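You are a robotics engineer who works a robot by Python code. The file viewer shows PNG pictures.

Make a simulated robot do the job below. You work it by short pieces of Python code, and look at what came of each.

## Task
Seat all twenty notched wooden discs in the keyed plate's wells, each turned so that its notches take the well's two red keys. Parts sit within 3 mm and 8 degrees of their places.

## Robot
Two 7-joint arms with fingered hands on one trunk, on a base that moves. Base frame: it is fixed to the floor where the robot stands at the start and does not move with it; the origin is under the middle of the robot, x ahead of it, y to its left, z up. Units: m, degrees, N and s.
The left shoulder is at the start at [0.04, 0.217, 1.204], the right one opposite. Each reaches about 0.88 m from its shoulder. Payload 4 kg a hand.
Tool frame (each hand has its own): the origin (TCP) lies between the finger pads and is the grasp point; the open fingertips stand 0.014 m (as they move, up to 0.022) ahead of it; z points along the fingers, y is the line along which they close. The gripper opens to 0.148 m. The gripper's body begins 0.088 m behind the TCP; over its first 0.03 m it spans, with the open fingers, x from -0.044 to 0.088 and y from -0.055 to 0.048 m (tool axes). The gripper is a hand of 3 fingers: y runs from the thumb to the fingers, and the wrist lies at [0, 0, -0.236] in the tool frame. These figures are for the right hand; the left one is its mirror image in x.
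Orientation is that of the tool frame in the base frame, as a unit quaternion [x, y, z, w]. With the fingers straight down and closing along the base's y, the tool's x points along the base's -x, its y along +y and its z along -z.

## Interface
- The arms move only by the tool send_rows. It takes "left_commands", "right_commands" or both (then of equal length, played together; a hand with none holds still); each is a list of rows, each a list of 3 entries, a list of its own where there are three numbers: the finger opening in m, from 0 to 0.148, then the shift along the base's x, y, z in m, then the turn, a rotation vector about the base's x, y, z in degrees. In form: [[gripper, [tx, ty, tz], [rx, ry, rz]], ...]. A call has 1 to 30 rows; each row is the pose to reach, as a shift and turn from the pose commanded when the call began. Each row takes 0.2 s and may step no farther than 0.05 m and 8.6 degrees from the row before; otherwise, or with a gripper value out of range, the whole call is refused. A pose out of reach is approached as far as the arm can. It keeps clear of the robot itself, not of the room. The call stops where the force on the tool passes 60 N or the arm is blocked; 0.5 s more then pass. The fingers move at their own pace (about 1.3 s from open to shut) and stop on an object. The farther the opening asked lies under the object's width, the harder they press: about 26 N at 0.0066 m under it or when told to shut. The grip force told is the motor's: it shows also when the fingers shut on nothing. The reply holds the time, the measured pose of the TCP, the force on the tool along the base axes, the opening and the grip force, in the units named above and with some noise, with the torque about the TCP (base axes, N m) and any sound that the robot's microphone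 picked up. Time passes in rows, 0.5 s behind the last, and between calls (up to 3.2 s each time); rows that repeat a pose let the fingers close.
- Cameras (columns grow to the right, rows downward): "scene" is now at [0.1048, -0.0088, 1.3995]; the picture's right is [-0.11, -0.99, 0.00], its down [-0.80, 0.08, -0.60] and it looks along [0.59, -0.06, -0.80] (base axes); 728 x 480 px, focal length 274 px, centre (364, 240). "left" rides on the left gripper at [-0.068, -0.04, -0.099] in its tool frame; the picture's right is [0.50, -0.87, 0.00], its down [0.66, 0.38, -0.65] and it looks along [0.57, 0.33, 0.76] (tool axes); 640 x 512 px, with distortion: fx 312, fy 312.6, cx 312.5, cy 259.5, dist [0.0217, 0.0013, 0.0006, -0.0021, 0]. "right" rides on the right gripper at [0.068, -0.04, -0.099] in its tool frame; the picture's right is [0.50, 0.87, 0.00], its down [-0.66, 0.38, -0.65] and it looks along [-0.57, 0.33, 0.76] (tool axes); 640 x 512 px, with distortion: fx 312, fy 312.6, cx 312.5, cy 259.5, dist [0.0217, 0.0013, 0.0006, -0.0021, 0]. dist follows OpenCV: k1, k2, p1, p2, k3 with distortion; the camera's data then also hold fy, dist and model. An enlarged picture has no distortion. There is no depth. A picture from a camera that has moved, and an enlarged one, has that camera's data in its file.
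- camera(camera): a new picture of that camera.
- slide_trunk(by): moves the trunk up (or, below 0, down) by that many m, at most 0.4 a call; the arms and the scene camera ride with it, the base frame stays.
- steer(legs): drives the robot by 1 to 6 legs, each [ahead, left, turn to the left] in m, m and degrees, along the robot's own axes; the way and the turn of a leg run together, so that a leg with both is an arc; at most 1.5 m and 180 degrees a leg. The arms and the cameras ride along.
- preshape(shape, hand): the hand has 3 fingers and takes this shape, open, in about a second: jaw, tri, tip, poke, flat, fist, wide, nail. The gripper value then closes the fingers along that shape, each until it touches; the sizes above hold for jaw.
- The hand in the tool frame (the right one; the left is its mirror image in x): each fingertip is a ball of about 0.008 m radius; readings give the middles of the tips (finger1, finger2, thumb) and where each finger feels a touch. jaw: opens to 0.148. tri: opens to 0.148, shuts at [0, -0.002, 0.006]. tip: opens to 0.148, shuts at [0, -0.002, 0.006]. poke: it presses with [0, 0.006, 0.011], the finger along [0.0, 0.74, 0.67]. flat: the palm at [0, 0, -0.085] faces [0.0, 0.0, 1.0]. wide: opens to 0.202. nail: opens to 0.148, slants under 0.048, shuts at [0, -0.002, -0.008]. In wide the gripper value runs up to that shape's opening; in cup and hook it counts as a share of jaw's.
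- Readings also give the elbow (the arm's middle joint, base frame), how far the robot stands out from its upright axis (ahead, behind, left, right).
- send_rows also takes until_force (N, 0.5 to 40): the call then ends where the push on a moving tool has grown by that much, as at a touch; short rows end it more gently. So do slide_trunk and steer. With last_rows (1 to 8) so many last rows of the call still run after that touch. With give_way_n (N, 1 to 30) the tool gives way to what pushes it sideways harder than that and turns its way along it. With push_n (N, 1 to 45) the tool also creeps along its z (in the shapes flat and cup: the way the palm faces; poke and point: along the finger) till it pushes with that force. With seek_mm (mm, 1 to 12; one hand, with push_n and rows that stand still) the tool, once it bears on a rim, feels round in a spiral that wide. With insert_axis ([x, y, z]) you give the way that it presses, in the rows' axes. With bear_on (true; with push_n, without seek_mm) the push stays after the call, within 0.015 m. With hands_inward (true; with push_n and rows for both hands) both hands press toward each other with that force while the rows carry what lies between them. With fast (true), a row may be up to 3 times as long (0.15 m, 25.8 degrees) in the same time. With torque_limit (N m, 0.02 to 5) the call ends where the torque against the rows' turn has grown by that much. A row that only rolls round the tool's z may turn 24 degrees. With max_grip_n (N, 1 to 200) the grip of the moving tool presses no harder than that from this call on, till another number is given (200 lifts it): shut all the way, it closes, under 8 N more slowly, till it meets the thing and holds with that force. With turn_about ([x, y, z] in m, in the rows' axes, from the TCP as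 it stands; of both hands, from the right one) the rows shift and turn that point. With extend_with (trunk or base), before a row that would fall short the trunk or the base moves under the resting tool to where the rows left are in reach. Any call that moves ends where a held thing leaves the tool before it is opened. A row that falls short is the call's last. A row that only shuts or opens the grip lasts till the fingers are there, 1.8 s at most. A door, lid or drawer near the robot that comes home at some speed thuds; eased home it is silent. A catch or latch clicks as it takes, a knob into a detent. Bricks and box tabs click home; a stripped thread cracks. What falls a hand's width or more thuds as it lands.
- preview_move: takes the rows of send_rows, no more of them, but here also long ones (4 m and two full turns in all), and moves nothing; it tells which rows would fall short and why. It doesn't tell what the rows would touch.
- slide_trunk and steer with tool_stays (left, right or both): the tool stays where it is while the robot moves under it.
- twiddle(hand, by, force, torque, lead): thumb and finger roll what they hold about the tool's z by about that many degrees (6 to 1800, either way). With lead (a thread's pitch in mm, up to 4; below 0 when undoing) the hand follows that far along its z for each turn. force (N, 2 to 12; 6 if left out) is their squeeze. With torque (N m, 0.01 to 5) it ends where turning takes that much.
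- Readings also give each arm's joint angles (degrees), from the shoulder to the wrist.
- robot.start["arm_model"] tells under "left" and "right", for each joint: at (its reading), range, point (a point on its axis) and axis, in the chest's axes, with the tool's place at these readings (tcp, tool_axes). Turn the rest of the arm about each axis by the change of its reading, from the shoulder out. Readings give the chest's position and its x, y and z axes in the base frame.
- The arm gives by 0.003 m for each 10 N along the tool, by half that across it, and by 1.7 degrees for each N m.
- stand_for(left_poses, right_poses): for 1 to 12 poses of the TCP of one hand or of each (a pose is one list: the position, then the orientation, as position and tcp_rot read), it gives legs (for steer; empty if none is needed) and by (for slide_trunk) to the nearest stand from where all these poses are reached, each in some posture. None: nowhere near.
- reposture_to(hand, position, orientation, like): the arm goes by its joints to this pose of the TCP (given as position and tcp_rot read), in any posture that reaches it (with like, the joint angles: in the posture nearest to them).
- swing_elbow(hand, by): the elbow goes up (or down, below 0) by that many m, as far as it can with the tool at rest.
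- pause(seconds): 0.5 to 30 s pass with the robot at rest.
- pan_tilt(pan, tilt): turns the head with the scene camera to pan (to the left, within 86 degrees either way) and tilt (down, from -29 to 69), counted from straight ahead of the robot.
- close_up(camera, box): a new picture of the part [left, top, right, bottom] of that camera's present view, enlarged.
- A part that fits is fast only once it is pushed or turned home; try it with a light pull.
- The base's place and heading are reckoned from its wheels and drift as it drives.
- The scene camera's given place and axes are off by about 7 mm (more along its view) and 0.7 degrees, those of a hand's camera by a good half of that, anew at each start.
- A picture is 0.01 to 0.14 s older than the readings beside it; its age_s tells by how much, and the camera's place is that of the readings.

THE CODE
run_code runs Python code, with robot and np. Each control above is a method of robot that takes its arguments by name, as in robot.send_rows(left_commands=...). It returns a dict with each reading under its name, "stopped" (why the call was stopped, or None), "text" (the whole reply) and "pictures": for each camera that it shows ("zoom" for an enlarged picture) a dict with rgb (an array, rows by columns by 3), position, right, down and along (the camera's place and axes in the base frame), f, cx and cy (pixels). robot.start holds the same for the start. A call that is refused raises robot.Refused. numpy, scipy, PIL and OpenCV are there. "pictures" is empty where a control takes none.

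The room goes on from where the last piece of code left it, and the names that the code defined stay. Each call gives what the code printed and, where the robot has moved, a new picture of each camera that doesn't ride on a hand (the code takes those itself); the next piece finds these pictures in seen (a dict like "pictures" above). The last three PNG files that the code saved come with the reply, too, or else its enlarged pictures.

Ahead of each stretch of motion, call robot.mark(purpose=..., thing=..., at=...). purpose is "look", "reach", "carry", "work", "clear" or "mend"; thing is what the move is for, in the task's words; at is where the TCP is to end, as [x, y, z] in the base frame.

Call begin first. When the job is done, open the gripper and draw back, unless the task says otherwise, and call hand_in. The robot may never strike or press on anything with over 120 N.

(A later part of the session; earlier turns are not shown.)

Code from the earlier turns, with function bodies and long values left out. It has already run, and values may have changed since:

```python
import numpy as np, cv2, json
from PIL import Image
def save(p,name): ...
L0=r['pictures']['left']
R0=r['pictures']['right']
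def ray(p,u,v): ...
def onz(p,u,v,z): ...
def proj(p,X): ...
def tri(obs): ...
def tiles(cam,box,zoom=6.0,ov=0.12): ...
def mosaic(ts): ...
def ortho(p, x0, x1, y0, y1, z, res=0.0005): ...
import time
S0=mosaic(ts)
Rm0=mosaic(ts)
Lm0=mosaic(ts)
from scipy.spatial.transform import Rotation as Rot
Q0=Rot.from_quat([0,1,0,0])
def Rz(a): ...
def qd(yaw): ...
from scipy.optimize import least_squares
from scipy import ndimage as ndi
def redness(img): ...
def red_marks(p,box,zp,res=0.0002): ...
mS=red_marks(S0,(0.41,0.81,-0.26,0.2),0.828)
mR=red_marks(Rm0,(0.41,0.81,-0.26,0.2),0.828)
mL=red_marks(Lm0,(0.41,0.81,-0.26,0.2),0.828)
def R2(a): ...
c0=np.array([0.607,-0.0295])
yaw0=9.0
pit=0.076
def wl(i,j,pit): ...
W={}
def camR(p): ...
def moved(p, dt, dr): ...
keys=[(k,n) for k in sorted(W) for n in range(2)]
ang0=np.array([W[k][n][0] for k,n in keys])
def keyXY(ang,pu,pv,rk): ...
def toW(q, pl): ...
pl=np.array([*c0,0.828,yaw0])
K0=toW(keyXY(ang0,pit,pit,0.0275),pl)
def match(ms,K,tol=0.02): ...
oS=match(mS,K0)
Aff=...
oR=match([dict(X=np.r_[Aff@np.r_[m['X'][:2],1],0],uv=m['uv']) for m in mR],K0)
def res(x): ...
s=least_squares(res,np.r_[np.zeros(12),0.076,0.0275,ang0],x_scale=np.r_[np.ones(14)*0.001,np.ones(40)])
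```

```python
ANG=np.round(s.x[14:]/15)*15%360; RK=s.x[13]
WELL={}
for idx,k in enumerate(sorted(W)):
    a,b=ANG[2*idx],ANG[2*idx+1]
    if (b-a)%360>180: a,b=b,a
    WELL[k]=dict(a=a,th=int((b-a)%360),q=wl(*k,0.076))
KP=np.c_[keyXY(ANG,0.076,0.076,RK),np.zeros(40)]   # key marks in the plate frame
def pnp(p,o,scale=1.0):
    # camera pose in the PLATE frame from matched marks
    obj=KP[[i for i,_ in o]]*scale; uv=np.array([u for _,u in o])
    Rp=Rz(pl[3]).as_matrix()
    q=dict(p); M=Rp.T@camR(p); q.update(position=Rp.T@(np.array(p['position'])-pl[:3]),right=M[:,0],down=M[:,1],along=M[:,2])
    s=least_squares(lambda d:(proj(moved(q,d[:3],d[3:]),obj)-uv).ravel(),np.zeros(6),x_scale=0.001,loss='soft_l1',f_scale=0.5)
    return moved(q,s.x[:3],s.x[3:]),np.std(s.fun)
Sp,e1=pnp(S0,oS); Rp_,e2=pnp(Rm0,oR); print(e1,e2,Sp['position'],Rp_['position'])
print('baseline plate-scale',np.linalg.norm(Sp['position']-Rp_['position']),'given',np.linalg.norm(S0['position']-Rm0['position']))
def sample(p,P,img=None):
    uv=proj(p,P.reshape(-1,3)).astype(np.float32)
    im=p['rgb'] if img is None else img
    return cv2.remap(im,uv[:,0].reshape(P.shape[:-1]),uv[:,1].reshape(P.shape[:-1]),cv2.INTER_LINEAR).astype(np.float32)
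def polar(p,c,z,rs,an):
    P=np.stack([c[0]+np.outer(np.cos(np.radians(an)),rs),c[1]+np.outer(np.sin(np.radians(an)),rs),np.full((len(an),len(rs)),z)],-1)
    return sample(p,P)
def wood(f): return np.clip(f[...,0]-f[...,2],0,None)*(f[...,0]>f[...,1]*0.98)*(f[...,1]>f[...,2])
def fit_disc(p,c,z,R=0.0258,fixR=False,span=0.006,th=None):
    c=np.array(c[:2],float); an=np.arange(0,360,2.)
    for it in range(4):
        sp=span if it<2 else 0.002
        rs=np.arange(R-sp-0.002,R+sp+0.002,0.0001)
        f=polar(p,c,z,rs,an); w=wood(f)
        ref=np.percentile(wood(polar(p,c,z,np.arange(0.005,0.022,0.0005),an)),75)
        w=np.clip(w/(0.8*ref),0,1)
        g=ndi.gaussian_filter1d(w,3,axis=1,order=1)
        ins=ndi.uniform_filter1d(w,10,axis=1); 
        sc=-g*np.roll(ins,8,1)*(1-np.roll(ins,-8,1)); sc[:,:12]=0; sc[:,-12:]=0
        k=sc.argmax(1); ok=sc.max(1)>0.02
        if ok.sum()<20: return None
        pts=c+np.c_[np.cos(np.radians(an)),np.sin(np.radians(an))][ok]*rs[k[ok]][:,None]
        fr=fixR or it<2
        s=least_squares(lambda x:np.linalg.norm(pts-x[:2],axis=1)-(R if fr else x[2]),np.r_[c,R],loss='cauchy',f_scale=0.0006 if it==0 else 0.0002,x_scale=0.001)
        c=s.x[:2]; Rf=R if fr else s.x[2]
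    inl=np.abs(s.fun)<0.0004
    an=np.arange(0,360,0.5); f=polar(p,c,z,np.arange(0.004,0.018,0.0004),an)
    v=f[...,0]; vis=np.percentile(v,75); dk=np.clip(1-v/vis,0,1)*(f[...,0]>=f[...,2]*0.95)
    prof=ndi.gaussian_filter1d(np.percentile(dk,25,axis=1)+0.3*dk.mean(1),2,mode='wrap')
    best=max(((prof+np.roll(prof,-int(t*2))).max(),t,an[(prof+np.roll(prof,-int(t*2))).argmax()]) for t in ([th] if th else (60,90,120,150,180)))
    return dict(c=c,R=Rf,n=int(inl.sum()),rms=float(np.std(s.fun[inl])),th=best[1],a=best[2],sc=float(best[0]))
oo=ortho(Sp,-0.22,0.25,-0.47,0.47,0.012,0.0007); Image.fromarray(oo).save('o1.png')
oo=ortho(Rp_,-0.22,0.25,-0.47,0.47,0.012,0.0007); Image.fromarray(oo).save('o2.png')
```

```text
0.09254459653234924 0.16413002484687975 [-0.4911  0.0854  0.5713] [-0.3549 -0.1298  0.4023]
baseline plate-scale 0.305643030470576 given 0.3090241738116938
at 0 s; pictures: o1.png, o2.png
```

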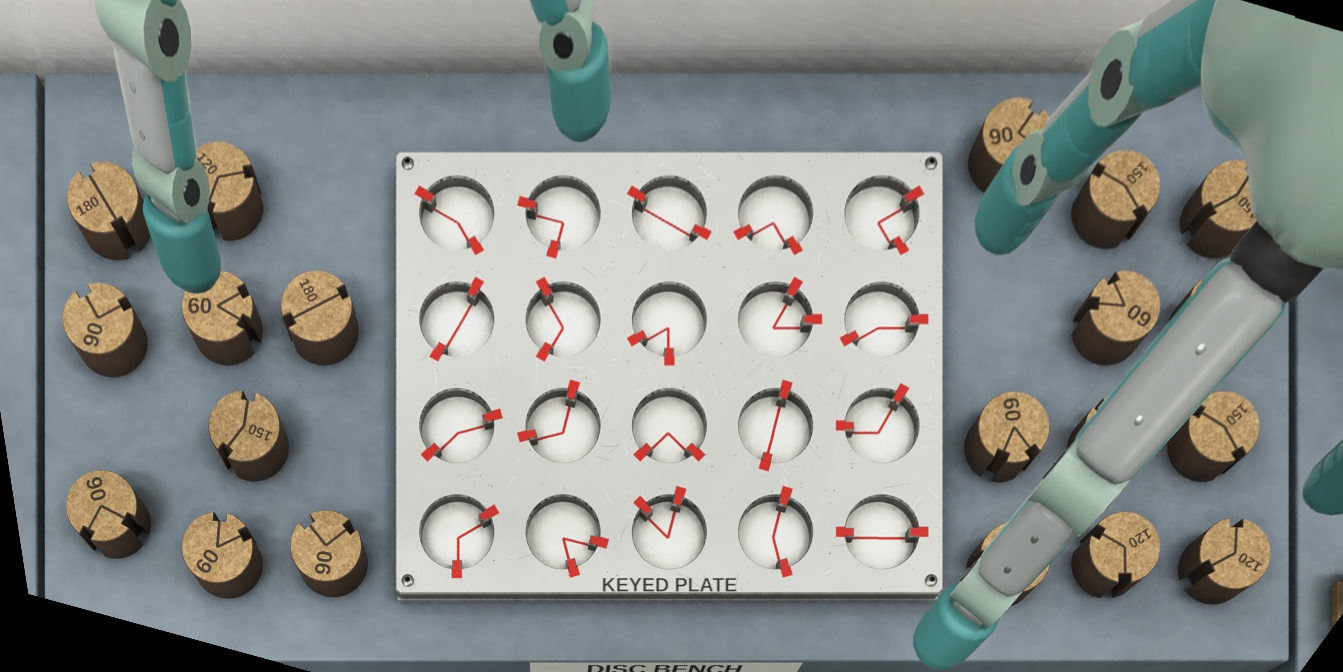

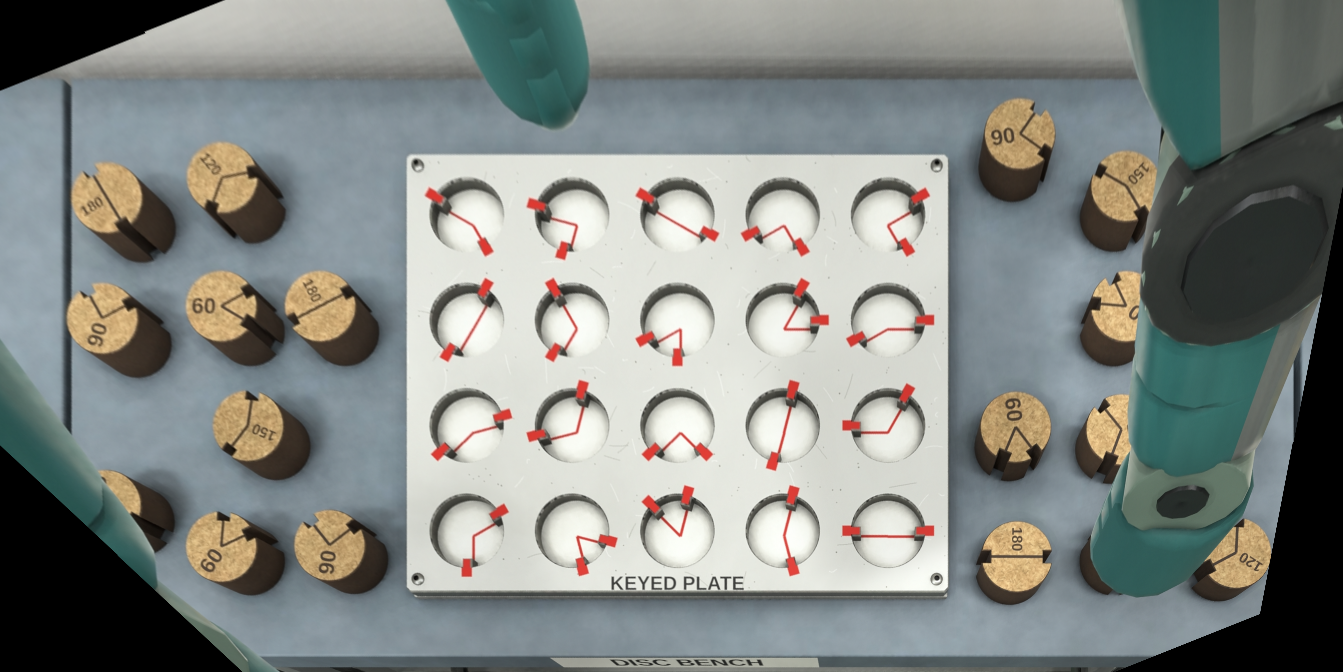

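```python
px={'L1':(103,197),'L2':(220,177),'L3':(99,317),'L4':(219,305),'L5':(317,305),'L6':(244,426),'L7':(101,506),'L8':(218,546),'L9':(326,546),
'R1':(1018,133),'R2':(1124,186),'R3':(1232,196),'R4':(1124,305),'R5':(1215,312),'R6':(1013,427),'R7':(1112,428),'R8':(1223,426),'R9':(1014,556),'R10':(1124,547),'R11':(1234,553)}
G={k:np.array([0.25-v*0.0007,0.47-u*0.0007]) for k,(u,v) in px.items()}
for k in ['L5','L6','L8','L9','R6','L3']:
    out=[]
    for zz in (0.008,0.014):
        a=fit_disc(Sp,G[k],zz,R=0.025); b=fit_disc(Rp_,G[k],zz,R=0.025); out.append(a['c']-b['c'])
    d=out[1]-out[0]; t=-(out[0]@d)/(d@d); zz=0.008+t*0.006
    a=fit_disc(Sp,G[k],zz,R=0.025); b=fit_disc(Rp_,G[k],zz,R=0.025)
    print(k,round(zz,4),a,b,sep='\n  ')
# well close view
o=np.hstack([ortho(Sp,-0.16,-0.06,0.10,0.20,0.0,0.0002),ortho(Rp_,-0.16,-0.06,-0.20,-0.10,0.0,0.0002),ortho(Rp_,-0.19,-0.09,-0.29,-0.19,0.010,0.0002)])
Image.fromarray(o).save('o1.png')
```

```text
L5
  0.0082
  {'c': array([0.0397, 0.2499]), 'R': np.float64(0.02491493239637065), 'n': 157, 'rms': 7.310971492988402e-05, 'th': 180, 'a': np.float64(117.0), 'sc': 1.5199637413024902}
  {'c': array([0.0398, 0.2499]), 'R': np.float64(0.024974331260396897), 'n': 114, 'rms': 9.009341732164388e-05, 'th': 180, 'a': np.float64(117.0), 'sc': 1.2227859497070312}
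L6
  0.008
  {'c': array([-0.0447,  0.301 ]), 'R': np.float64(0.024899158417115045), 'n': 158, 'rms': 8.243498237817966e-05, 'th': 150, 'a': np.float64(351.5), 'sc': 1.6064088344573975}
  {'c': array([-0.0446,  0.301 ]), 'R': np.float64(0.02489617715038609), 'n': 134, 'rms': 9.311244297749124e-05, 'th': 150, 'a': np.float64(352.0), 'sc': 1.3403730392456055}
L8
  0.0081
  {'c': array([-0.1301,  0.3199]), 'R': np.float64(0.02489743358960434), 'n': 158, 'rms': 7.541586638375984e-05, 'th': 60, 'a': np.float64(295.5), 'sc': 1.6358493566513062}
  {'c': array([-0.13  ,  0.3199]), 'R': np.float64(0.02491426785806001), 'n': 153, 'rms': 8.012448284201806e-05, 'th': 60, 'a': np.float64(295.5), 'sc': 1.4417474269866943}
L9
  0.008
  {'c': array([-0.1292,  0.2434]), 'R': np.float64(0.024917095852604314), 'n': 158, 'rms': 6.859249316095121e-05, 'th': 90, 'a': np.float64(308.0), 'sc': 1.6156013011932373}
  {'c': array([-0.1291,  0.2434]), 'R': np.float64(0.024942409584345536), 'n': 159, 'rms': 7.838808434373699e-05, 'th': 90, 'a': np.float64(308.0), 'sc': 1.494184970855713}
R6
  0.0079
  {'c': array([-0.0454, -0.2418]), 'R': np.float64(0.02495649585056543), 'n': 157, 'rms': 6.608916028279707e-05, 'th': 60, 'a': np.float64(157.5), 'sc': 1.5483200550079346}
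  {'c': array([-0.0453, -0.2418]), 'R': np.float64(0.024919450594358853), 'n': 156, 'rms': 6.749360423284475e-05, 'th': 60, 'a': np.float64(157.0), 'sc': 1.606323003768921}
L3
  0.0085
  {'c': array([0.0308, 0.4037]), 'R': np.float64(0.024895930305329557), 'n': 157, 'rms': 7.511793208596728e-05, 'th': 90, 'a': np.float64(299.0), 'sc': 1.512866497039795}
  {'c': array([0.0309, 0.4037]), 'R': np.float64(0.024954875648832586), 'n': 101, 'rms': 0.00016242918904888306, 'th': 90, 'a': np.float64(298.5), 'sc': 1.243978500366211}
at 0 s; pictures: o1.png
```

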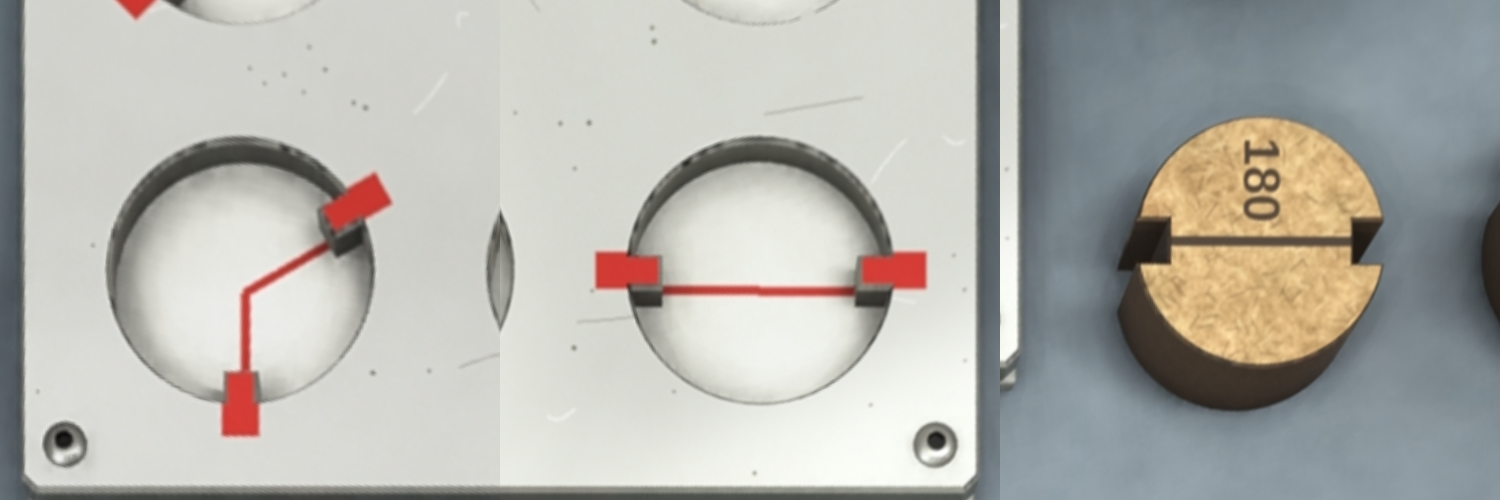

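```python
DZ=0.008
DISC={}
for k in G:
    rs=[]
    for nm,p in (('S',Sp),('R',Rp_)):
        try: d=fit_disc(p,G[k],DZ,R=0.0249,fixR=True)
        except Exception as e: d=None
        if d: rs.append((nm,d))
    print(k,[(nm,np.round(d['c'],4).tolist(),d['n'],d['th'],float(d['a']),round(d['sc'],2)) for nm,d in rs])
    good=[d for nm,d in rs if d['n']>90 and d['sc']>1.15]
    if good: 
        d=max(good,key=lambda d:d['n']*d['sc']); DISC[k]=dict(q=d['c'],a=float(d['a']),th=d['th'])
print(sorted(set(G)-set(DISC)))
def plate_from(p,q):
    M=camR(p)@camR(q).T; t=np.array(p['position'])-M@q['position']; return t,np.degrees(Rot.from_matrix(M).as_rotvec())
print(plate_from(S0,Sp)); print(plate_from(Rm0,Rp_))
# body outline check
im=L0['rgb'].copy(); im2=R0['rgb'].copy()
for rr,col in((0.15,(255,0,0)),(0.2,(255,255,0))):
  for zz in (0.82,):
    P=np.c_[rr*np.cos(np.linspace(0,6.283,100)),rr*np.sin(np.linspace(0,6.283,100)),np.full(100,zz)]
    for p,i_ in((L0,im),(R0,im2)):
        cv2.polylines(i_,[proj(p,P).astype(np.int32)],False,col,1)
Image.fromarray(np.hstack([im,im2])).save('o1.png')
```

```text
L1 [('S', [0.1166, 0.4008], 151, 180, 31.0, 1.6), ('R', [0.1168, 0.401], 92, 180, 31.0, 1.44)]
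L2 [('S', [0.1308, 0.3192], 88, 120, 160.5, 1.44), ('R', [0.131, 0.3194], 107, 120, 160.0, 1.06)]
L3 [('S', [0.0312, 0.404], 157, 90, 299.0, 1.51), ('R', [0.0315, 0.4044], 97, 90, 298.0, 1.25)]
L4 [('S', [0.0399, 0.3199], 121, 60, 240.0, 1.54), ('R', [0.04, 0.32], 117, 60, 239.5, 1.29)]
L5 [('S', [0.0399, 0.25], 157, 180, 117.0, 1.52), ('R', [0.04, 0.2501], 114, 180, 117.0, 1.23)]
L6 [('S', [-0.0447, 0.301], 158, 150, 351.5, 1.61), ('R', [-0.0446, 0.3009], 138, 150, 352.0, 1.34)]
code9:33: RuntimeWarning: divide by zero encountered in divide
  w=np.clip(w/(0.8*ref),0,1)
code9:33: RuntimeWarning: invalid value encountered in divide
  w=np.clip(w/(0.8*ref),0,1)
L7 [('S', [-0.1009, 0.4016], 157, 90, 151.5, 1.59)]
L8 [('S', [-0.1301, 0.3199], 158, 60, 295.5, 1.64), ('R', [-0.13, 0.32], 153, 60, 295.5, 1.44)]
L9 [('S', [-0.1291, 0.2434], 158, 90, 308.0, 1.62), ('R', [-0.1291, 0.2434], 159, 90, 308.0, 1.49)]
R1 [('S', [0.1619, -0.2446], 83, 120, 324.5, 1.0), ('R', [0.1619, -0.2448], 139, 90, 235.0, 1.46)]
R2 [('S', [0.1248, -0.3199], 123, 150, 60.0, 1.3), ('R', [0.1249, -0.32], 112, 150, 60.0, 1.44)]
R3 [('S', [0.1179, -0.3987], 70, 150, 327.5, 1.55)]
R4 [('S', [0.0399, -0.32], 131, 60, 24.0, 1.38), ('R', [0.0399, -0.3199], 84, 60, 24.5, 1.48)]
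R5 []
R6 [('S', [-0.0454, -0.2418], 157, 60, 157.5, 1.55), ('R', [-0.0454, -0.2418], 156, 60, 157.0, 1.61)]
R7 [('R', [-0.0415, -0.2964], 16, 180, 139.5, 0.95)]
R8 [('S', [-0.0451, -0.3899], 136, 150, 59.0, 1.43)]
R9 [('R', [-0.137, -0.2427], 159, 180, 89.5, 1.58)]
R10 [('S', [-0.1301, -0.3199], 156, 120, 60.0, 1.54)]
R11 [('S', [-0.1344, -0.3977], 156, 120, 357.0, 1.58), ('R', [-0.1344, -0.3975], 109, 120, 357.5, 1.61)]
['L2', 'R3', 'R5', 'R7']
(array([ 0.6041, -0.0283,  0.8292]), array([-1.0712, -0.0053,  8.8418]))
(array([ 0.6075, -0.0307,  0.8357]), array([ 0.08  , -0.0471,  8.1445]))
at 0 s; pictures: o1.png
```

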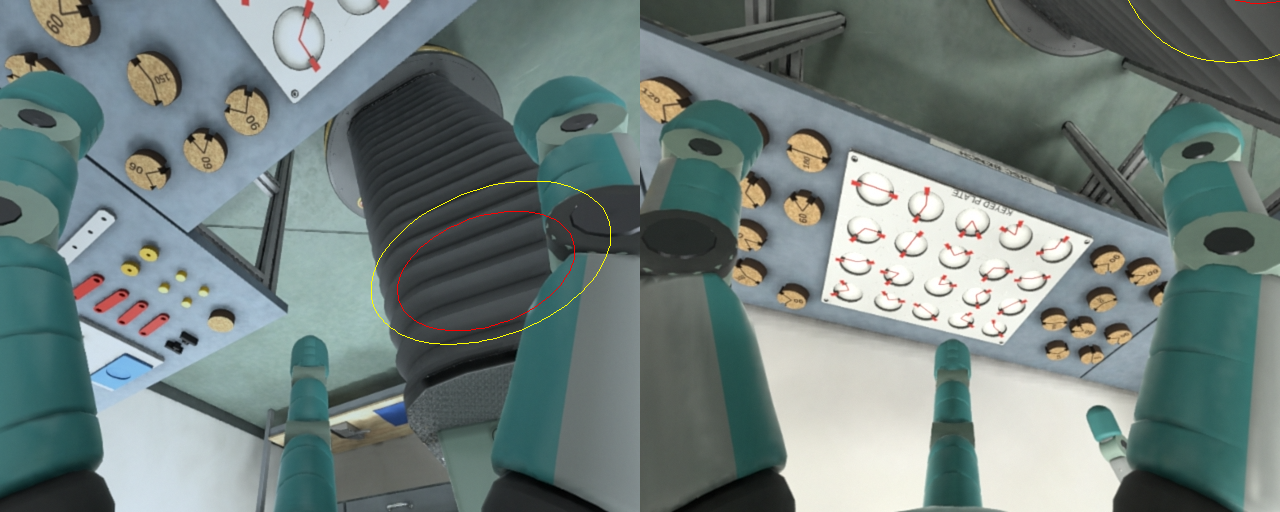

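```python
DISC['L2']=dict(q=np.array([0.1308,0.3192]),a=160.3,th=120)
st=robot.start
for hand,names,yaws in(('left',['L1','L2','L7','L9',(3,3),(0,1),(0,0),(1,2)],[-60,0,90,180]),('right',['R1','R3','R9','R11',(1,0),(2,1),(0,2),(3,4)],[0,90,180,250])):
    for n in names:
        q=WELL[n]['q'] if isinstance(n,tuple) else G[n]
        out=[]
        for yw in yaws:
            T=np.array([0.445+q[0],q[1],0.84]); sh=T-np.array(st[hand+'_position'])
            rows=[[0.06,(sh*[1,1,0.7]).tolist(),[0,0,yw]],[0.06,sh.tolist(),[0,0,yw]]]
            t=robot.preview_move(**{hand+'_commands':rows})['text'].split('\n')[0]
            out.append('ok' if 'short' not in t else t[:150])
        print(hand,n,out)
print(robot.preview_move(**{hand+'_commands':rows}))
```

```text
left L1 ['ok', 'ok', 'ok', 'ok']
left L2 ['ok', 'ok', 'ok', 'ok']
left L7 ['ok', 'ok', 'ok', 'ok']
left L9 ['ok', 'ok', 'ok', 'ok']
left (3, 3) ['ok', 'ok', 'ok', 'ok']
left (0, 1) ['ok', 'ok', 'ok', 'ok']
left (0, 0) ['ok', 'ok', 'ok', 'ok']
left (1, 2) ['ok', 'ok', 'ok', 'ok']
right R1 ['ok', 'ok', 'ok', 'ok']
right R3 ['ok', 'ok', 'ok', 'ok']
right R9 ['ok', 'ok', 'ok', 'ok']
right R11 ['ok', 'ok', 'ok', 'ok']
right (1, 0) ['right hand would fall short: row 1, 2 (row 1: the arm would meet the other arm; short by 0.14 m and 0.0 degrees; another posture of the arm reaches th', 'right hand would fall short: row 1, 2 (row 1: the arm would meet the other arm; short by 0.141 m and 33.0 degrees; another posture of the arm reaches ', 'right hand would fall short: row 1, 2 (row 1: the arm would meet the other arm; short by 0.142 m and 65.0 degrees; another posture of the arm reaches ', 'right hand would fall short: row 1, 2 (row 1: the arm would meet the other arm; short by 0.141 m and 90.0 degrees; another posture of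 the arm reaches ']
right (2, 1) ['right hand would fall short: row 1, 2 (row 1: the arm would meet the other arm; short by 0.113 m and 0.0 degrees; another posture of the arm reaches t', 'right hand would fall short: row 1, 2 (row 1: the arm would meet the other arm; short by 0.114 m and 29.0 degrees; another posture of the arm reaches ', 'right hand would fall short: row 1, 2 (row 1: the arm would meet the other arm; short by 0.113 m and 57.0 degrees; another posture of the arm reaches ', 'right hand would fall short: row 1, 2 (row 1: the arm would meet the other arm; short by 0.113 m and 80.0 degrees; another posture of the arm reaches ']
right (0, 2) ['ok', 'ok', 'ok', 'ok']
right (3, 4) ['ok', 'ok', 'ok', 'ok']
{'stopped': None, 'text': 'every row is in reach\nright fingertips at the last pose, as now bent (base frame): [[0.621, -0.098, 0.835], [0.573, -0.231, 0.835], [0.482, -0.122, 0.835]]', 'every row is in reach': '', 'right fingertips at the last pose, as now bent (base frame)': [[0.621, -0.098, 0.835], [0.573, -0.231, 0.835], [0.482, -0.122, 0.835]], 'pictures': {}}
at 0 s; pictures: scene
```

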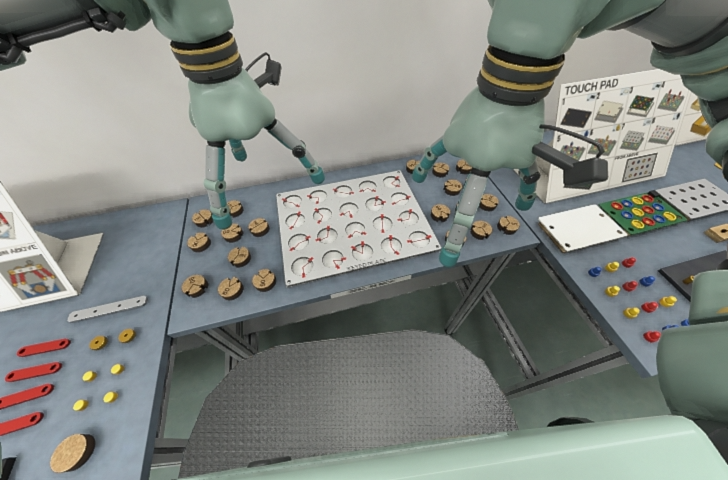

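```python
robot.mark(purpose='reach',thing='notched wooden discs',at=[0.585,0.073,1.13])
r=robot.steer(legs=[[0.1606,-0.107,8.4]]); print(r['text']); last=r
```

```text
t: 2.5
left_position: [0.5845, 0.0746, 1.1318]
left_tcp_rot: [-0.074, 0.997, 0.0, -0.001]
left_contact_force: [-0.1, -0.7, 0.4]
left_wrist_torque: [0.02, 0.0, -0.02]
left_gripper_width: 0.1479
left_grasp_force: 0.0
left_shape: jaw
left_fingertips: [[-0.071, 0.0419, 0.0058], [0.0715, 0.041, 0.006], [-0.0007, -0.082, 0.0064]]
left_joint angles: [110.1, 29.2, -86.3, 105.7, -111.0, 121.2, -53.0]
left_elbow: [0.4614, 0.3226, 1.3217]
right_position: [0.529, -0.2126, 1.1366]
right_tcp_rot: [-0.072, 0.997, 0.001, -0.001]
right_contact_force: [0.0, -0.2, -0.3]
right_wrist_torque: [-0.03, 0.01, 0.01]
right_gripper_width: 0.1481
right_grasp_force: 0.0
right_shape: jaw
right_fingertips: [[0.0707, 0.0402, 0.006], [-0.071, 0.0414, 0.0061], [0.0002, -0.0821, 0.0058]]
right_joint angles: [103.1, 40.6, -68.2, 127.6, -113.7, 135.9, 132.2]
right_elbow: [0.5497, -0.4725, 1.2828]
trunk travel left (down, up): [-0.375, 0.131]
robot x, y, heading: [0.1689, -0.0941, 8.5]
stands out: [0.534, 0.276, 0.43, 0.506]
chest position: [0.1706, -0.0934, 1.2041]
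chest axes: [[0.9893, 0.1456, -0.0037], [-0.1456, 0.9893, 0.0001], [0.0037, 0.0005, 1.0]]
head pan, tilt: [-6.0, 53.0]
at 2 s; pictures: scene
```

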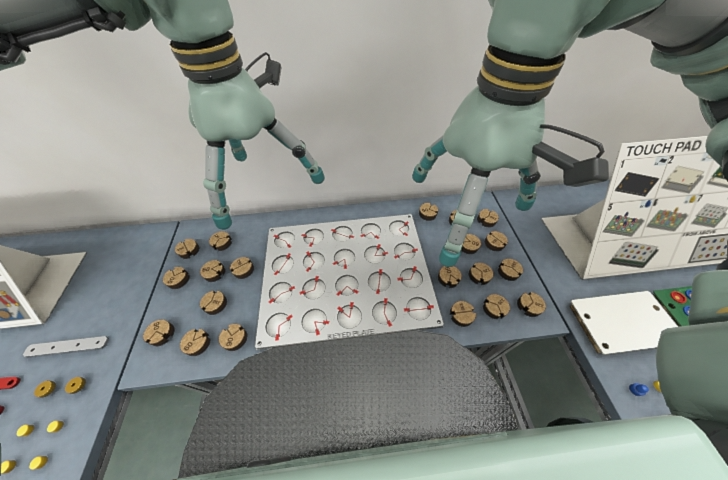

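```python
PL=np.array([0.606,-0.030,0.832,8.4])     # plate pose in the base frame (to be refined)
def to_plate(p,PL_=None):
    P=PL if PL_ is None else PL_
    Rp=Rz(P[3]).as_matrix(); M=Rp.T@camR(p); q=dict(p)
    q.update(position=Rp.T@(np.array(p['position'])-P[:3]),right=M[:,0],down=M[:,1],along=M[:,2]); return q
def fitpose(q,obj,uv,prior=None):
    def f(d):
        r=(proj(moved(q,d[:3],d[3:]),obj)-uv).ravel()
        return r if prior is None else np.r_[r,d/prior]
    s=least_squares(f,np.zeros(6),x_scale=0.001,loss='soft_l1',f_scale=0.7)
    return moved(q,s.x[:3],s.x[3:]),s.fun[:2*len(obj)].reshape(-1,2)
def marks_in(q,box=(-0.17,0.17,-0.21,0.21),res=0.00025):
    ms=red_marks(q,box,0.0,res)
    return [m for m in ms if 66<m['A']<92 and 11.8<m['wh'][1]<13.8 and 6.3<m['wh'][0]<8.0]
def register(q,tol=0.016,verbose=False):
    ms=marks_in(q)
    if len(ms)<3: return None,[],None
    P=np.array([m['X'][:2] for m in ms])
    # best common shift
    best=None
    for p_ in P:
        for kk in KP[:,:2]:
            d=kk-p_
            if np.linalg.norm(d)>tol: continue
            sc=np.sum(np.exp(-(np.min(np.linalg.norm((P+d)[:,None]-KP[None,:,:2],axis=2),1)/0.004)**2))
            if best is None or sc>best[0]: best=(sc,d)
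    if best is None: return None,[],None
    o=match([dict(X=np.r_[m['X'][:2]+best[1],0],uv=m['uv']) for m in ms],KP,0.008)
    for it in range(2):
        if len(o)<3: return None,o,None
        q2,e=fitpose(q,KP[[i for i,_ in o]],np.array([u for _,u in o]),prior=np.r_[[0.02]*3,[0.05]*3])
        if it==0: o=match(marks_in(q2),KP,0.002)
    return q2,o,e
S1=mosaic(tiles('scene',[135,195,555,362]))
Sp1,oS1,e=register(to_plate(S1)); print(len(oS1),e.std(),plate_from(S1,Sp1))
R1m=mosaic(tiles('right',[0,150,640,512],zoom=3)); Rp1,oR1,e=register(to_plate(R1m)); print(len(oR1),e.std(),plate_from(R1m,Rp1))
L1m=mosaic(tiles('left',[0,0,640,340],zoom=3)); Lp1,oL1,e=register(to_plate(L1m)); print(len(oL1),e.std(),plate_from(L1m,Lp1))
for k in G:
    rs=[]
    for nm,p in (('S',Sp1),('R',Rp1),('L',Lp1)):
        try: d=fit_disc(p,G[k] if k not in DISC else DISC[k]['q'],DZ,R=0.0249,fixR=True,span=0.008)
        except Exception as e: d=None
        if d and d['n']>60: rs.append((nm,d))
    print(k,[(nm,np.round(d['c'],4).tolist(),d['n'],d['th'],float(d['a']),round(d['sc'],2)) for nm,d in rs])
Image.fromarray(ortho(Sp1,-0.22,0.25,-0.47,0.47,0.008,0.0007)).save('o1.png')
Image.fromarray(cv2.resize(R1m['rgb'],None,fx=0.5,fy=0.5)).save('o2.png');Image.fromarray(cv2.resize(L1m['rgb'],None,fx=0.5,fy=0.5)).save('o3.png')
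```

```text
40 0.20789512583765415 (array([ 0.6032, -0.0295,  0.8286]), array([-1.0636, -0.1644,  8.8403]))
33 0.16832833667312327 (array([ 0.6064, -0.0286,  0.8354]), array([ 0.0728, -0.0252,  8.0872]))
20 0.31151072486504683 (array([ 0.6141, -0.0345,  0.8374]), array([-0.4858,  0.2857,  8.107 ]))
L1 [('S', [0.1166, 0.4007], 155, 180, 31.0, 1.62), ('R', [0.1167, 0.4016], 76, 180, 31.0, 1.2)]
L2 [('S', [0.1308, 0.3192], 157, 120, 160.5, 1.58), ('R', [0.131, 0.3197], 99, 120, 160.5, 0.97), ('L', [0.131, 0.3193], 132, 120, 159.5, 1.63)]
L3 [('S', [0.0313, 0.4039], 158, 90, 299.0, 1.63), ('L', [0.0314, 0.4042], 143, 90, 299.0, 1.6)]
L4 [('S', [0.0399, 0.3199], 158, 60, 239.5, 1.63), ('R', [0.0399, 0.3204], 111, 60, 240.0, 1.3), ('L', [0.04, 0.32], 156, 60, 239.0, 1.63)]
L5 [('S', [0.0399, 0.2499], 159, 180, 117.5, 1.64), ('R', [0.04, 0.2504], 88, 180, 117.0, 1.2), ('L', [0.04, 0.25], 157, 180, 117.5, 1.63)]
L6 [('S', [-0.0446, 0.3009], 158, 150, 352.0, 1.62), ('L', [-0.0445, 0.301], 158, 150, 352.0, 1.58)]
L7 [('S', [-0.1009, 0.4016], 158, 90, 151.5, 1.61), ('L', [-0.1008, 0.4019], 155, 90, 150.5, 1.47)]
L8 [('S', [-0.13, 0.3199], 157, 60, 295.5, 1.63), ('L', [-0.1299, 0.3201], 156, 60, 295.5, 1.53)]
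L9 [('S', [-0.1291, 0.2433], 159, 90, 308.0, 1.62), ('L', [-0.1289, 0.2434], 156, 90, 308.0, 1.49)]
R1 [('S', [0.1618, -0.2447], 157, 90, 235.0, 1.57), ('R', [0.1618, -0.2447], 157, 90, 235.0, 1.47)]
R2 [('R', [0.1248, -0.3198], 157, 150, 60.0, 1.52)]
R3 [('S', [0.1178, -0.3988], 155, 150, 327.5, 1.62)]
R4 [('S', [0.0399, -0.32], 129, 60, 24.5, 1.6)]
R5 [('S', [0.0399, -0.3899], 159, 180, 31.0, 1.58)]
R6 [('S', [-0.0454, -0.2418], 133, 60, 157.0, 1.64)]
R7 [('S', [-0.0473, -0.3166], 158, 120, 39.0, 1.65)]
R8 [('S', [-0.0451, -0.3899], 158, 150, 59.0, 1.62)]
R9 [('S', [-0.137, -0.2427], 158, 180, 90.0, 1.64)]
R10 [('S', [-0.1301, -0.3199], 158, 120, 60.0, 1.63)]
R11 [('S', [-0.1344, -0.3976], 157, 120, 357.0, 1.64)]
at 2 s; pictures: o1.png, o2.png, o3.png
```

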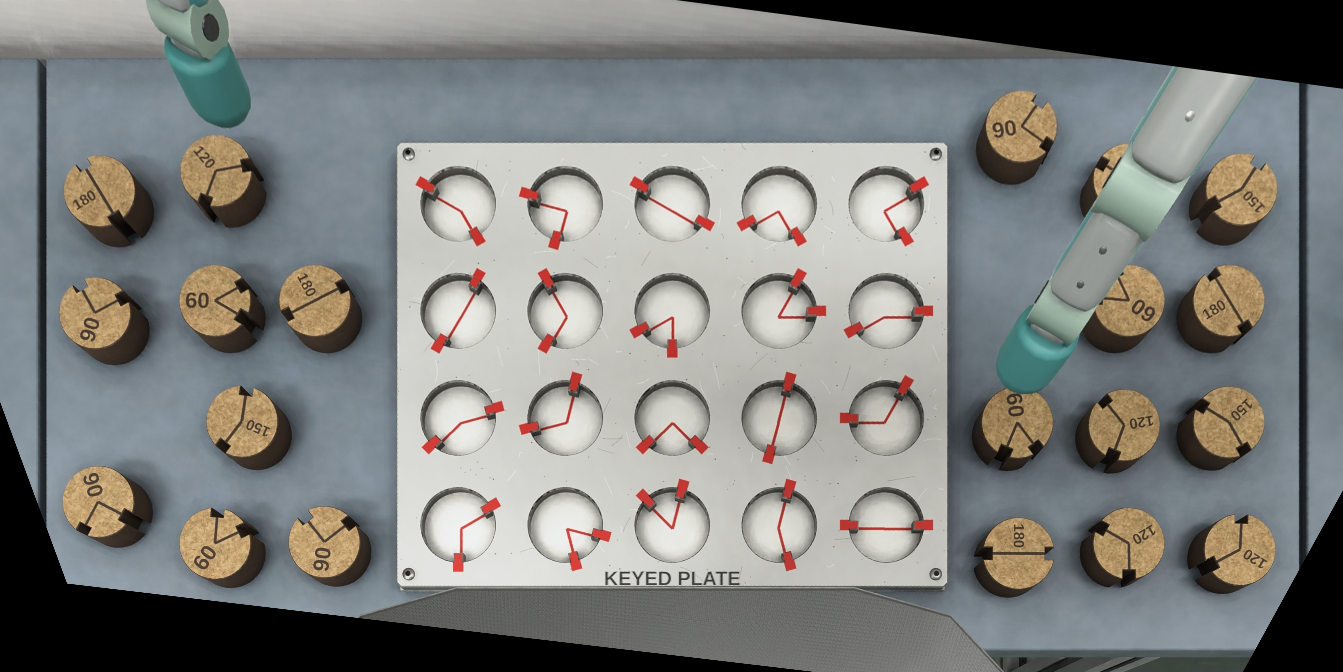

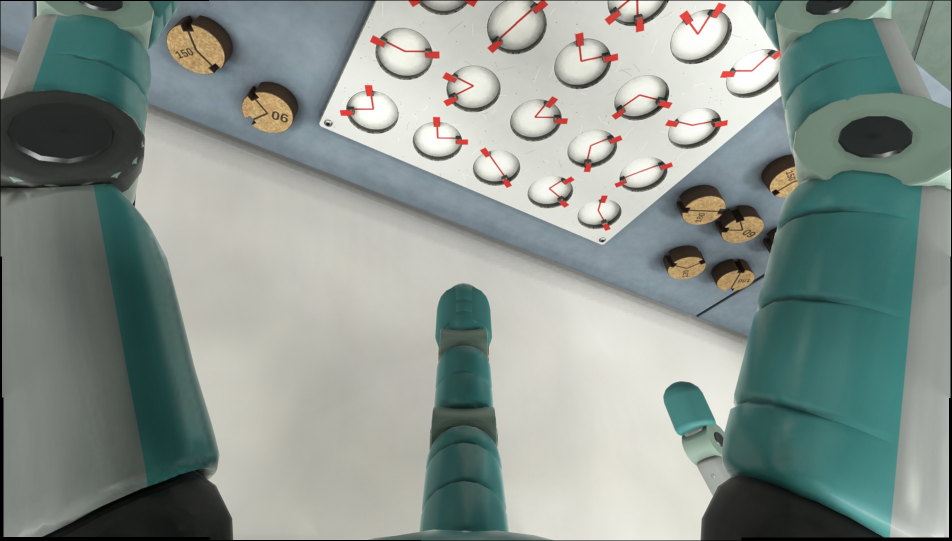

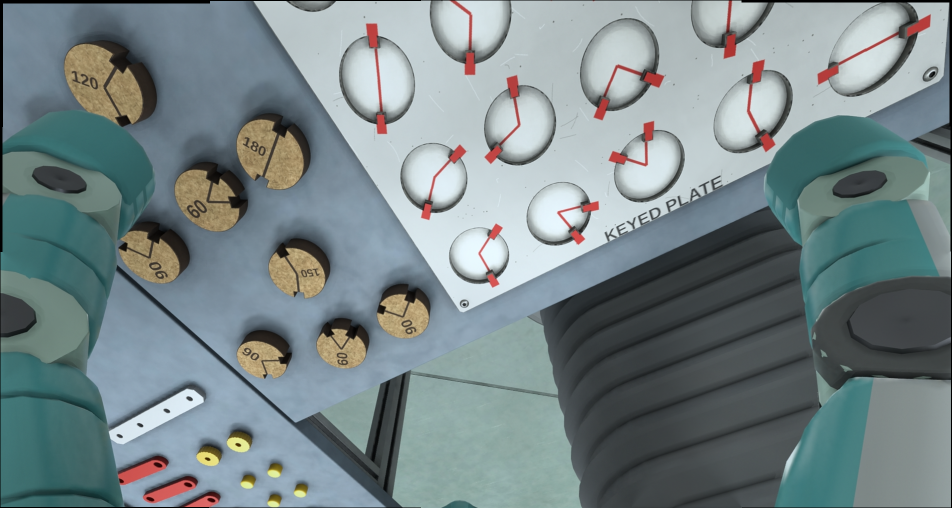

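```python
DISC['R3']=dict(q=np.array([0.1178,-0.3988]),a=327.5,th=150)
DISC['R5']=dict(q=np.array([0.0399,-0.3899]),a=31.0,th=180)
DISC['R7']=dict(q=np.array([-0.0473,-0.3166]),a=39.0,th=120)
print(len(DISC),{k:(d['th'],d['a']) for k,d in DISC.items()})
# calibration store: (camera, given pose in base, measured pose in plate frame)
def T4(R,t): T=np.eye(4); T[:3,:3]=R; T[:3,3]=t; return T
def Tc(p): return T4(camR(p),np.array(p['position']))
def Td(d): return T4(Rot.from_rotvec(d[3:]).as_matrix(),d[:3])
def Tpl(P): return T4(Rz(P[3]).as_matrix(),P[:3])
CAL=[('scene',Tc(S1),Tc(Sp1),1.0),('right',Tc(R1m),Tc(Rp1),1.0),('left',Tc(L1m),Tc(Lp1),1.0)]
HE={c:np.zeros(6) for c in('left','right','scene')}
ZOBS=[]
def calib(verbose=True):
    global PL
    cams=('left','right','scene')
    def f(x):
        r=[]
        for c,Tg,Tm,w in CAL:
            i=cams.index(c); E=np.linalg.inv(Tpl(x[:4])@Tm)@Tg@Td(x[4+6*i:10+6*i])
            r+=list(w*E[:3,3]/0.0006)+list(w*Rot.from_matrix(E[:3,:3]).as_rotvec()/np.radians(0.12))
        for i,c in enumerate(cams):
            k=1 if c=='scene' else 0.55; d=x[4+6*i:10+6*i]
            r+=list(d[:3]/(k*np.array([0.004,0.004,0.007])))+list(d[3:]/(k*np.radians(0.5)))
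        for zo in ZOBS: r.append((x[2]-zo)/0.0005)
        return np.array(r)
    s=least_squares(f,np.r_[PL,HE['left'],HE['right'],HE['scene']],x_scale=np.r_[[0.001]*3,0.1,[0.001]*18])
    PL=s.x[:4]
    for i,c in enumerate(cams): HE[c]=s.x[4+6*i:10+6*i]
    sd=np.sqrt(np.diag(np.linalg.inv(s.jac.T@s.jac)))
    if verbose:
        print('PL',PL,'+-',sd[:4])
        for c in cams: print(c,np.round(HE[c][:3]*1e3,1),np.round(np.degrees(HE[c][3:]),2))
    return s.fun[:6*len(CAL)].reshape(-1,6)*np.r_[[0.6]*3,[0.12]*3]
print(calib())
# arm model
AM=robot.start['arm_model']
def fk(hand,q):
    m=AM[hand]; T=np.eye(4); pts=[]
    for i in range(7):
        ax=np.array(m['axis'][i]); ax=ax/np.linalg.norm(ax); p=np.array(m['point'][i])
        pts.append((T@np.r_[p,1])[:3])
        R=Rot.from_rotvec(ax*np.radians(q[i]-m['at'][i])).as_matrix(); T=T@T4(R,p-R@p)
    return T@T4(np.array(m['tool_axes']).T,m['tcp']),np.array(pts)
def ik(hand,pos,psi,q0):
    Rt=(Rz(psi)*Q0).as_matrix(); q0=np.array(q0,float)
    def f(q):
        T,_=fk(hand,q); return np.r_[(T[:3,3]-pos)*1000,np.degrees(Rot.from_matrix(T[:3,:3]@Rt.T).as_rotvec())*5,(q-q0)[:6]*0.01]
    return least_squares(f,q0).x
for hand,ps,names in(('left',50,['L1','L2','L7','L9',(3,3),(0,1),(0,0),(1,2)]),('right',130,['R1','R3','R9','R11',(1,0),(2,1),(0,2),(3,4)])):
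    for n in names:
        q=WELL[n]['q'] if isinstance(n,tuple) else DISC[n]['q']
        q0=np.array(AM[hand]['at']); q0[6]=0
        qq=ik(hand,np.array([0.44+q[0],q[1],0.845-1.204]),ps,q0)
        print(hand,n,np.round(qq),'neutral psi',round(ps-qq[6] if hand=='left' else ps+qq[6]),'elbow',fk(hand,qq)[1][3]+[-0.44,0,1.204])
```

```text
20 {'L1': (180, 31.0), 'L3': (90, 299.0), 'L4': (60, 240.0), 'L5': (180, 117.0), 'L6': (150, 351.5), 'L7': (90, 151.5), 'L8': (60, 295.5), 'L9': (90, 308.0), 'R1': (90, 235.0), 'R2': (150, 60.0), 'R4': (60, 24.0), 'R6': (60, 157.0), 'R8': (150, 59.0), 'R9': (180, 89.5), 'R10': (120, 60.0), 'R11': (120, 357.0), 'L2': (120, 160.3), 'R3': (150, 327.5), 'R5': (180, 31.0), 'R7': (120, 39.0)}
PL [ 0.6091 -0.0282  0.8321  8.0457] +- [0.0017 0.0016 0.002  0.1829]
left [-0.1  2.4  7.9] [ 0.04 -0.39 -0.27]
right [-0.8  0.1  3.9] [ 0.05 -0.05  0.  ]
scene [ 4.7 -7.8  1.3] [-0.19 -0.35  1.2 ]
[[-0.102   0.1785 -0.0082  0.0107  0.0202 -0.0692]
 [ 0.056  -0.0067 -0.0955 -0.0099  0.0099 -0.0002]
 [ 0.0067 -0.1766 -0.1922 -0.0076  0.0743  0.0513]]
left L1 [  78.   48.  -93.   69. -120.   91.  -46.] neutral psi 96 elbow [-0.1456  0.4694  1.1486]
left L2 [  78.   41.  -93.   71. -122.   92.  -36.] neutral psi 86 elbow [-0.1158  0.4336  1.145 ]
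left L7 [  81.   78. -106.  121. -129.   84.  -18.] neutral psi 68 elbow [-0.302   0.5678  1.1806]
left L9 [  78.   57. -105.  137. -141.   93.   15.] neutral psi 35 elbow [-0.1885  0.5074  1.1503]
left (3, 3) [  79.   -7.  -96.   50. -124.   95.  -10.] neutral psi 60 elbow [-0.0539  0.1409  1.134 ]
left (0, 1) [  79.   25. -104.  128. -140.   98.   35.] neutral psi 15 elbow [-0.0708  0.3474  1.1312]
left (0, 0) [  78.   39. -104.  133. -141.   97.   27.] neutral psi 23 elbow [-0.1118  0.4257  1.1369]
left (1, 2) [  79.   14. -100.  105. -133.   97.   24.] neutral psi 26 elbow [-0.0506  0.2742  1.1327]
right R1 [  73.   30.  -81.   63. -135.  102.  -39.] neutral psi 91 elbow [-0.0854 -0.3704  1.1146]
right R3 [  70.   48.  -78.   68. -132.  100.  -51.] neutral psi 79 elbow [-0.1505 -0.4657  1.1208]
right R9 [  64.   58.  -89.  138. -147.  104.    8.] neutral psi 138 elbow [-0.2084 -0.511   1.1124]
right R11 [  68.   82.  -93.  127. -133.   86.  -17.] neutral psi 113 elbow [-0.3308 -0.5735  1.1733]
right (1, 0) [  73.  -10.  -92.   80. -140.  106.   17.] neutral psi 147 elbow [-0.0659 -0.1253  1.1007]
right (2, 1) [  73.    0.  -89.   76. -139.  105.    3.] neutral psi 133 elbow [-0.0544 -0.1868  1.1032]
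right (0, 2) [  71.   14.  -95.  119. -146.  111.   30.] neutral psi 160 elbow [-0.0633 -0.2748  1.0869]
right (3, 4) [  72.   26.  -83.   79. -138.  104.  -21.] neutral psi 109 elbow [-0.0792 -0.3521  1.1075]
at 2 s; pictures: none, as the robot has not moved
```

```python
import itertools, random
NEU={}
for hand,ps in(('left',50),('right',130)):
    for n in [k for k in DISC if k[0]==hand[0].upper()]+list(WELL):
        q=WELL[n]['q'] if isinstance(n,tuple) else DISC[n]['q']
        q0=np.array(AM[hand]['at']); q0[6]=0
        if np.hypot(q[0]+0.40,q[1]-(0.217 if hand=='left' else -0.217))>0.60: continue
        qq=ik(hand,np.array([0.44+q[0],q[1],0.845-1.204]),ps,q0)
        NEU[hand,n]=ps-qq[6] if hand=='left' else ps+qq[6]
PS=np.arange(-140,320,3.)
def wrap(a): return (a+180)%360-180
def loc_cost(hand,n,psi):
    q=WELL[n]['q'] if isinstance(n,tuple) else DISC[n]['q']
    c=np.zeros_like(psi); dev=np.abs(psi-NEU[hand,n]); c+=np.where(dev>135,1e3,0)+np.clip(dev-90,0,None)*0.05
    az=np.radians(psi+(210 if hand=='right' else -30))
    ext=q[0]+0.115*np.cos(az)+0.03*np.abs(np.sin(az))
    c+=np.where(ext>0.205,1e3,0)
    c+=np.where(q[0]+0.115*np.cos(az)-0.03*np.abs(np.sin(az))<-0.225,1e3,0)   # body
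    for k in range(3):
        fa=np.radians(psi+30+120*k); c+=np.where(q[0]+0.062*np.cos(fa)+0.012>0.212,1e3,0)
    return c
def pick_cost(hand,n,psi,present):
    d=DISC[n]; c=loc_cost(hand,n,psi)
    nd=np.min([np.abs((psi+30-a+60)%120-60) for a in(d['a'],d['a']+d['th'])],0)
    c=c+np.where(nd<25,1e3,0)+np.clip(40-nd,0,None)*0.15
    for k in range(3):
        fa=np.radians(psi+30+120*k); F=d['q']+0.039*np.c_[np.cos(fa),np.sin(fa)]
        cl=np.where(np.abs(F[:,0])<0.17,np.abs(F[:,1])-0.195-0.008,1)
        for m in present:
            if m!=n and np.linalg.norm(DISC[m]['q']-d['q'])<0.1: cl=np.minimum(cl,np.linalg.norm(F-DISC[m]['q'],axis=1)-0.025-0.010)
        c=c+np.where(cl<0.0025,1e3,0)+np.clip(0.007-cl,0,None)*400
    return c
def mv(dist,dpsi):
    a=dist/0.04; b=np.abs(dpsi)/8; return np.maximum(a,b)+0.3*(a+b)
_pc={};_lc={}
def eval_seq(hand,seq,start,detail=False):
    # seq: [(disc,well)], start:(q,psi)
    prevq,prevpsi,V=start[0],np.array([start[1]]),np.array([0.])
    hist=[]; present=[d for d,_ in seq]
    for dn,wn in seq:
        d=DISC[dn]; w=WELL[wn]
        if (hand,wn) not in NEU: return (1e5,None) if detail else 1e5
        key=(dn,frozenset(m for m in present if np.linalg.norm(DISC[m]['q']-d['q'])<0.1))
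        if key not in _pc: _pc[key]=pick_cost(hand,dn,PS,present)
        pc=_pc[key]; ok=np.nonzero(pc<500)[0]
        if not len(ok): return (1e5,None) if detail else 1e5
        M=V[:,None]+mv(np.linalg.norm(prevq-d['q']),PS[ok][None]-prevpsi[:,None])
        bi=M.argmin(0); Vp=M.min(0)+pc[ok]
        base=wrap(w['a']-d['a']); ds=[base,base-360*np.sign(base)] if d['th']!=180 else [base,base-180*np.sign(base)]
        nV=[];nP=[];nb=[];npk=[]
        for dl in ds:
            k2=(dn,wn,dl)
            if k2 not in _lc: _lc[k2]=loc_cost(hand,wn,PS+dl)+mv(np.linalg.norm(w['q']-d['q']),dl)
            v=Vp+_lc[k2][ok]; g=v<900
            nV.append(v[g]);nP.append(PS[ok][g]+dl);nb.append(bi[g]);npk.append(PS[ok][g])
        V=np.concatenate(nV);prevpsi=np.concatenate(nP);prevq=w['q']
        if not len(V): return (1e5,None) if detail else 1e5
        hist.append((np.concatenate(nb),np.concatenate(npk),prevpsi)); present.remove(dn)
    if not detail: return V.min()
    i=V.argmin(); out=[]
    for (dn,wn),(b,pk,pp) in zip(seq[::-1],hist[::-1]):
        out.append((dn,wn,float(pk[i]),float(pp[i]))); i=b[i]
    return V.min(),out[::-1]
START={'left':(np.array([0.0,0.105]),0.),'right':(np.array([-0.10,-0.171]),0.)}
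def allowed(dn,wn): return (wn[1]<=2 or wn==(3,3)) if dn[0]=='L' else (wn[1]>=1 or wn==(1,0))
def total(asg,oL,oR):
    if not all(allowed(d,w) for d,w in asg.items()): return 1e6+sum(not allowed(d,w) for d,w in asg.items())
    return eval_seq('left',[(d,asg[d]) for d in oL],START['left'])+eval_seq('right',[(d,asg[d]) for d in oR],START['right'])
def anneal(seed,N=7000):
    rnd=random.Random(seed); asg={}
    for th in(60,90,120,150,180):
        ds=sorted(k for k in DISC if DISC[k]['th']==th); ws=[k for k in WELL if WELL[k]['th']==th]
        best=min(itertools.permutations(ws),key=lambda p:sum((not allowed(d,w))*1e3+(((('left' if d[0]=='L' else 'right'),w) not in NEU)*1e3)+abs(wrap(WELL[w]['a']-DISC[d]['a'])) for d,w in zip(ds,p)))
        asg.update(zip(ds,best))
    oL=['L6','L9','L8','L7','L5','L4','L3','L2','L1']; oR=['R9','R6','R10','R11','R7','R8','R4','R5','R1','R2','R3']
    c=total(asg,oL,oR); best=(c,dict(asg),oL[:],oR[:])
    for it in range(N):
        T=3*(1-it/N)+0.05; a=dict(asg); l=oL[:]; r_=oR[:]; u=rnd.random()
        if u<0.3:
            d=rnd.choice(list(DISC)); e=rnd.choice([k for k in DISC if DISC[k]['th']==DISC[d]['th'] and k!=d]); a[d],a[e]=a[e],a[d]
        elif u<0.6: x=l.pop(rnd.randrange(1,9)); l.insert(rnd.randrange(1,9),x)
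        else: x=r_.pop(rnd.randrange(11)); r_.insert(rnd.randrange(11),x)
        c2=total(a,l,r_)
        if c2<c or rnd.random()<np.exp(max(-50,(c-c2)/T)): asg,oL,oR,c=a,l,r_,c2
        if c<best[0]: best=(c,dict(asg),oL[:],oR[:])
    return best
t0=time.time(); B=anneal(0,4000); print(B[0],time.time()-t0)
for hand,o in(('left',B[2]),('right',B[3])):
    c,pl_=eval_seq(hand,[(d,B[1][d]) for d in o],START[hand],True); print(hand,c)
    for x in pl_ or []: print('  ',x,DISC[x[0]]['th'])
```

```text
500.7513232567769 9.726928949356079
left 229.0599001646328
   ('L6', (3, 0), 31.0, 99.5) 150
   ('L1', (3, 2), 91.0, 120.0) 180
   ('L5', (2, 0), 115.0, 148.0) 180
   ('L4', (0, 1), 121.0, 76.0) 60
   ('L3', (1, 2), 79.0, -85.0) 90
   ('L8', (0, 2), -65.0, -15.5) 60
   ('L9', (3, 1), -32.0, 95.0) 90
   ('L2', (0, 0), 97.0, 116.69999999999999) 120
   ('L7', (3, 3), 160.0, 128.5) 90
right 271.69142309214413
   ('R2', (2, 4), -17.0, 43.0) 150
   ('R1', (3, 4), 25.0, 0.0) 90
   ('R3', (1, 0), 7.0, 174.5) 150
   ('R4', (2, 3), 202.0, 88.0) 60
   ('R8', (0, 3), 100.0, 236.0) 150
   ('R10', (1, 1), 220.0, 145.0) 120
   ('R9', (0, 4), 148.0, 148.5) 180
   ('R11', (1, 4), 154.0, 127.0) 120
   ('R5', (1, 3), 151.0, 105.0) 180
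   ('R6', (2, 2), 97.0, 60.0) 60
   ('R7', (2, 1), 61.0, 52.0) 120
at 2 s; pictures: none, as the robot has not moved
```

```python
for sd in range(1,6):
    b=anneal(sd,7000); print(b[0])
    if b[0]<B[0]: B=b
PLAN={}
for hand,o in(('left',B[2]),('right',B[3])):
    c,PLAN[hand]=eval_seq(hand,[(d,B[1][d]) for d in o],START[hand],True); print(hand,c)
    for x in PLAN[hand]: print('  ',x,DISC[x[0]]['th'],'dev',round(x[2]-NEU[hand,x[0]]),round(x[3]-NEU[hand,x[1]]))
def drawplan():
    im=ortho(Sp1,-0.22,0.25,-0.47,0.47,0.008,0.0007)
    P=lambda q:(int((0.47-q[1])/0.0007),int((0.25-q[0])/0.0007))
    for hand in PLAN:
        for i,(dn,wn,a,b) in enumerate(PLAN[hand]):
            for q,ps,rr in((DISC[dn]['q'],a,0.039),(WELL[wn]['q'],b,0.033)):
                for k in range(3):
                    fa=np.radians(ps+30+120*k); cv2.circle(im,P(q+rr*np.array([np.cos(fa),np.sin(fa)])),12,(0,0,255) if hand=='left' else (0,160,0),2)
                az=np.radians(ps+(210 if hand=='right' else -30)); cv2.line(im,P(q),P(q+0.03*np.array([np.cos(az),np.sin(az)])),(255,0,255),2)
                cv2.putText(im,hand[0]+str(i),P(q),cv2.FONT_HERSHEY_SIMPLEX,0.6,(0,0,200),2)
    Image.fromarray(im).save('o1.png')
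drawplan()
```

```text
499.033698394383
499.4222814150027
500.872326097346
497.86949439092314
500.11174326027304
left 229.0599001646328
   ('L6', (3, 0), 31.0, 99.5) 150 dev -25 35
   ('L1', (3, 2), 91.0, 120.0) 180 dev -5 62
   ('L5', (2, 0), 115.0, 148.0) 180 dev 54 98
   ('L4', (0, 1), 121.0, 76.0) 60 dev 50 61
   ('L3', (1, 2), 79.0, -85.0) 90 dev -4 -111
   ('L8', (0, 2), -65.0, -15.5) 60 dev -114 -26
   ('L9', (3, 1), -32.0, 95.0) 90 dev -67 35
   ('L2', (0, 0), 97.0, 116.69999999999999) 120 dev 11 94
   ('L7', (3, 3), 160.0, 128.5) 90 dev 92 68
right 268.80959422629036
   ('R8', (0, 3), -11.0, 125.0) 150 dev -115 -30
   ('R9', (0, 4), 148.0, 148.5) 180 dev 10 1
   ('R11', (1, 4), 151.0, 124.0) 120 dev 38 -11
   ('R5', (1, 3), 148.0, 102.0) 180 dev 55 -40
   ('R6', (2, 2), 97.0, 60.0) 60 dev -28 -72
   ('R2', (2, 4), 85.0, 145.0) 150 dev -5 22
   ('R4', (2, 3), 145.0, 31.0) 60 dev 42 -98
   ('R1', (3, 4), 25.0, 0.0) 90 dev -66 -109
   ('R3', (1, 0), 7.0, 174.5) 150 dev -72 28
   ('R7', (1, 1), 169.0, 115.0) 120 dev 53 -33
   ('R10', (2, 1), 109.0, 79.0) 120 dev -17 -54
at 2 s; pictures: o1.png
```

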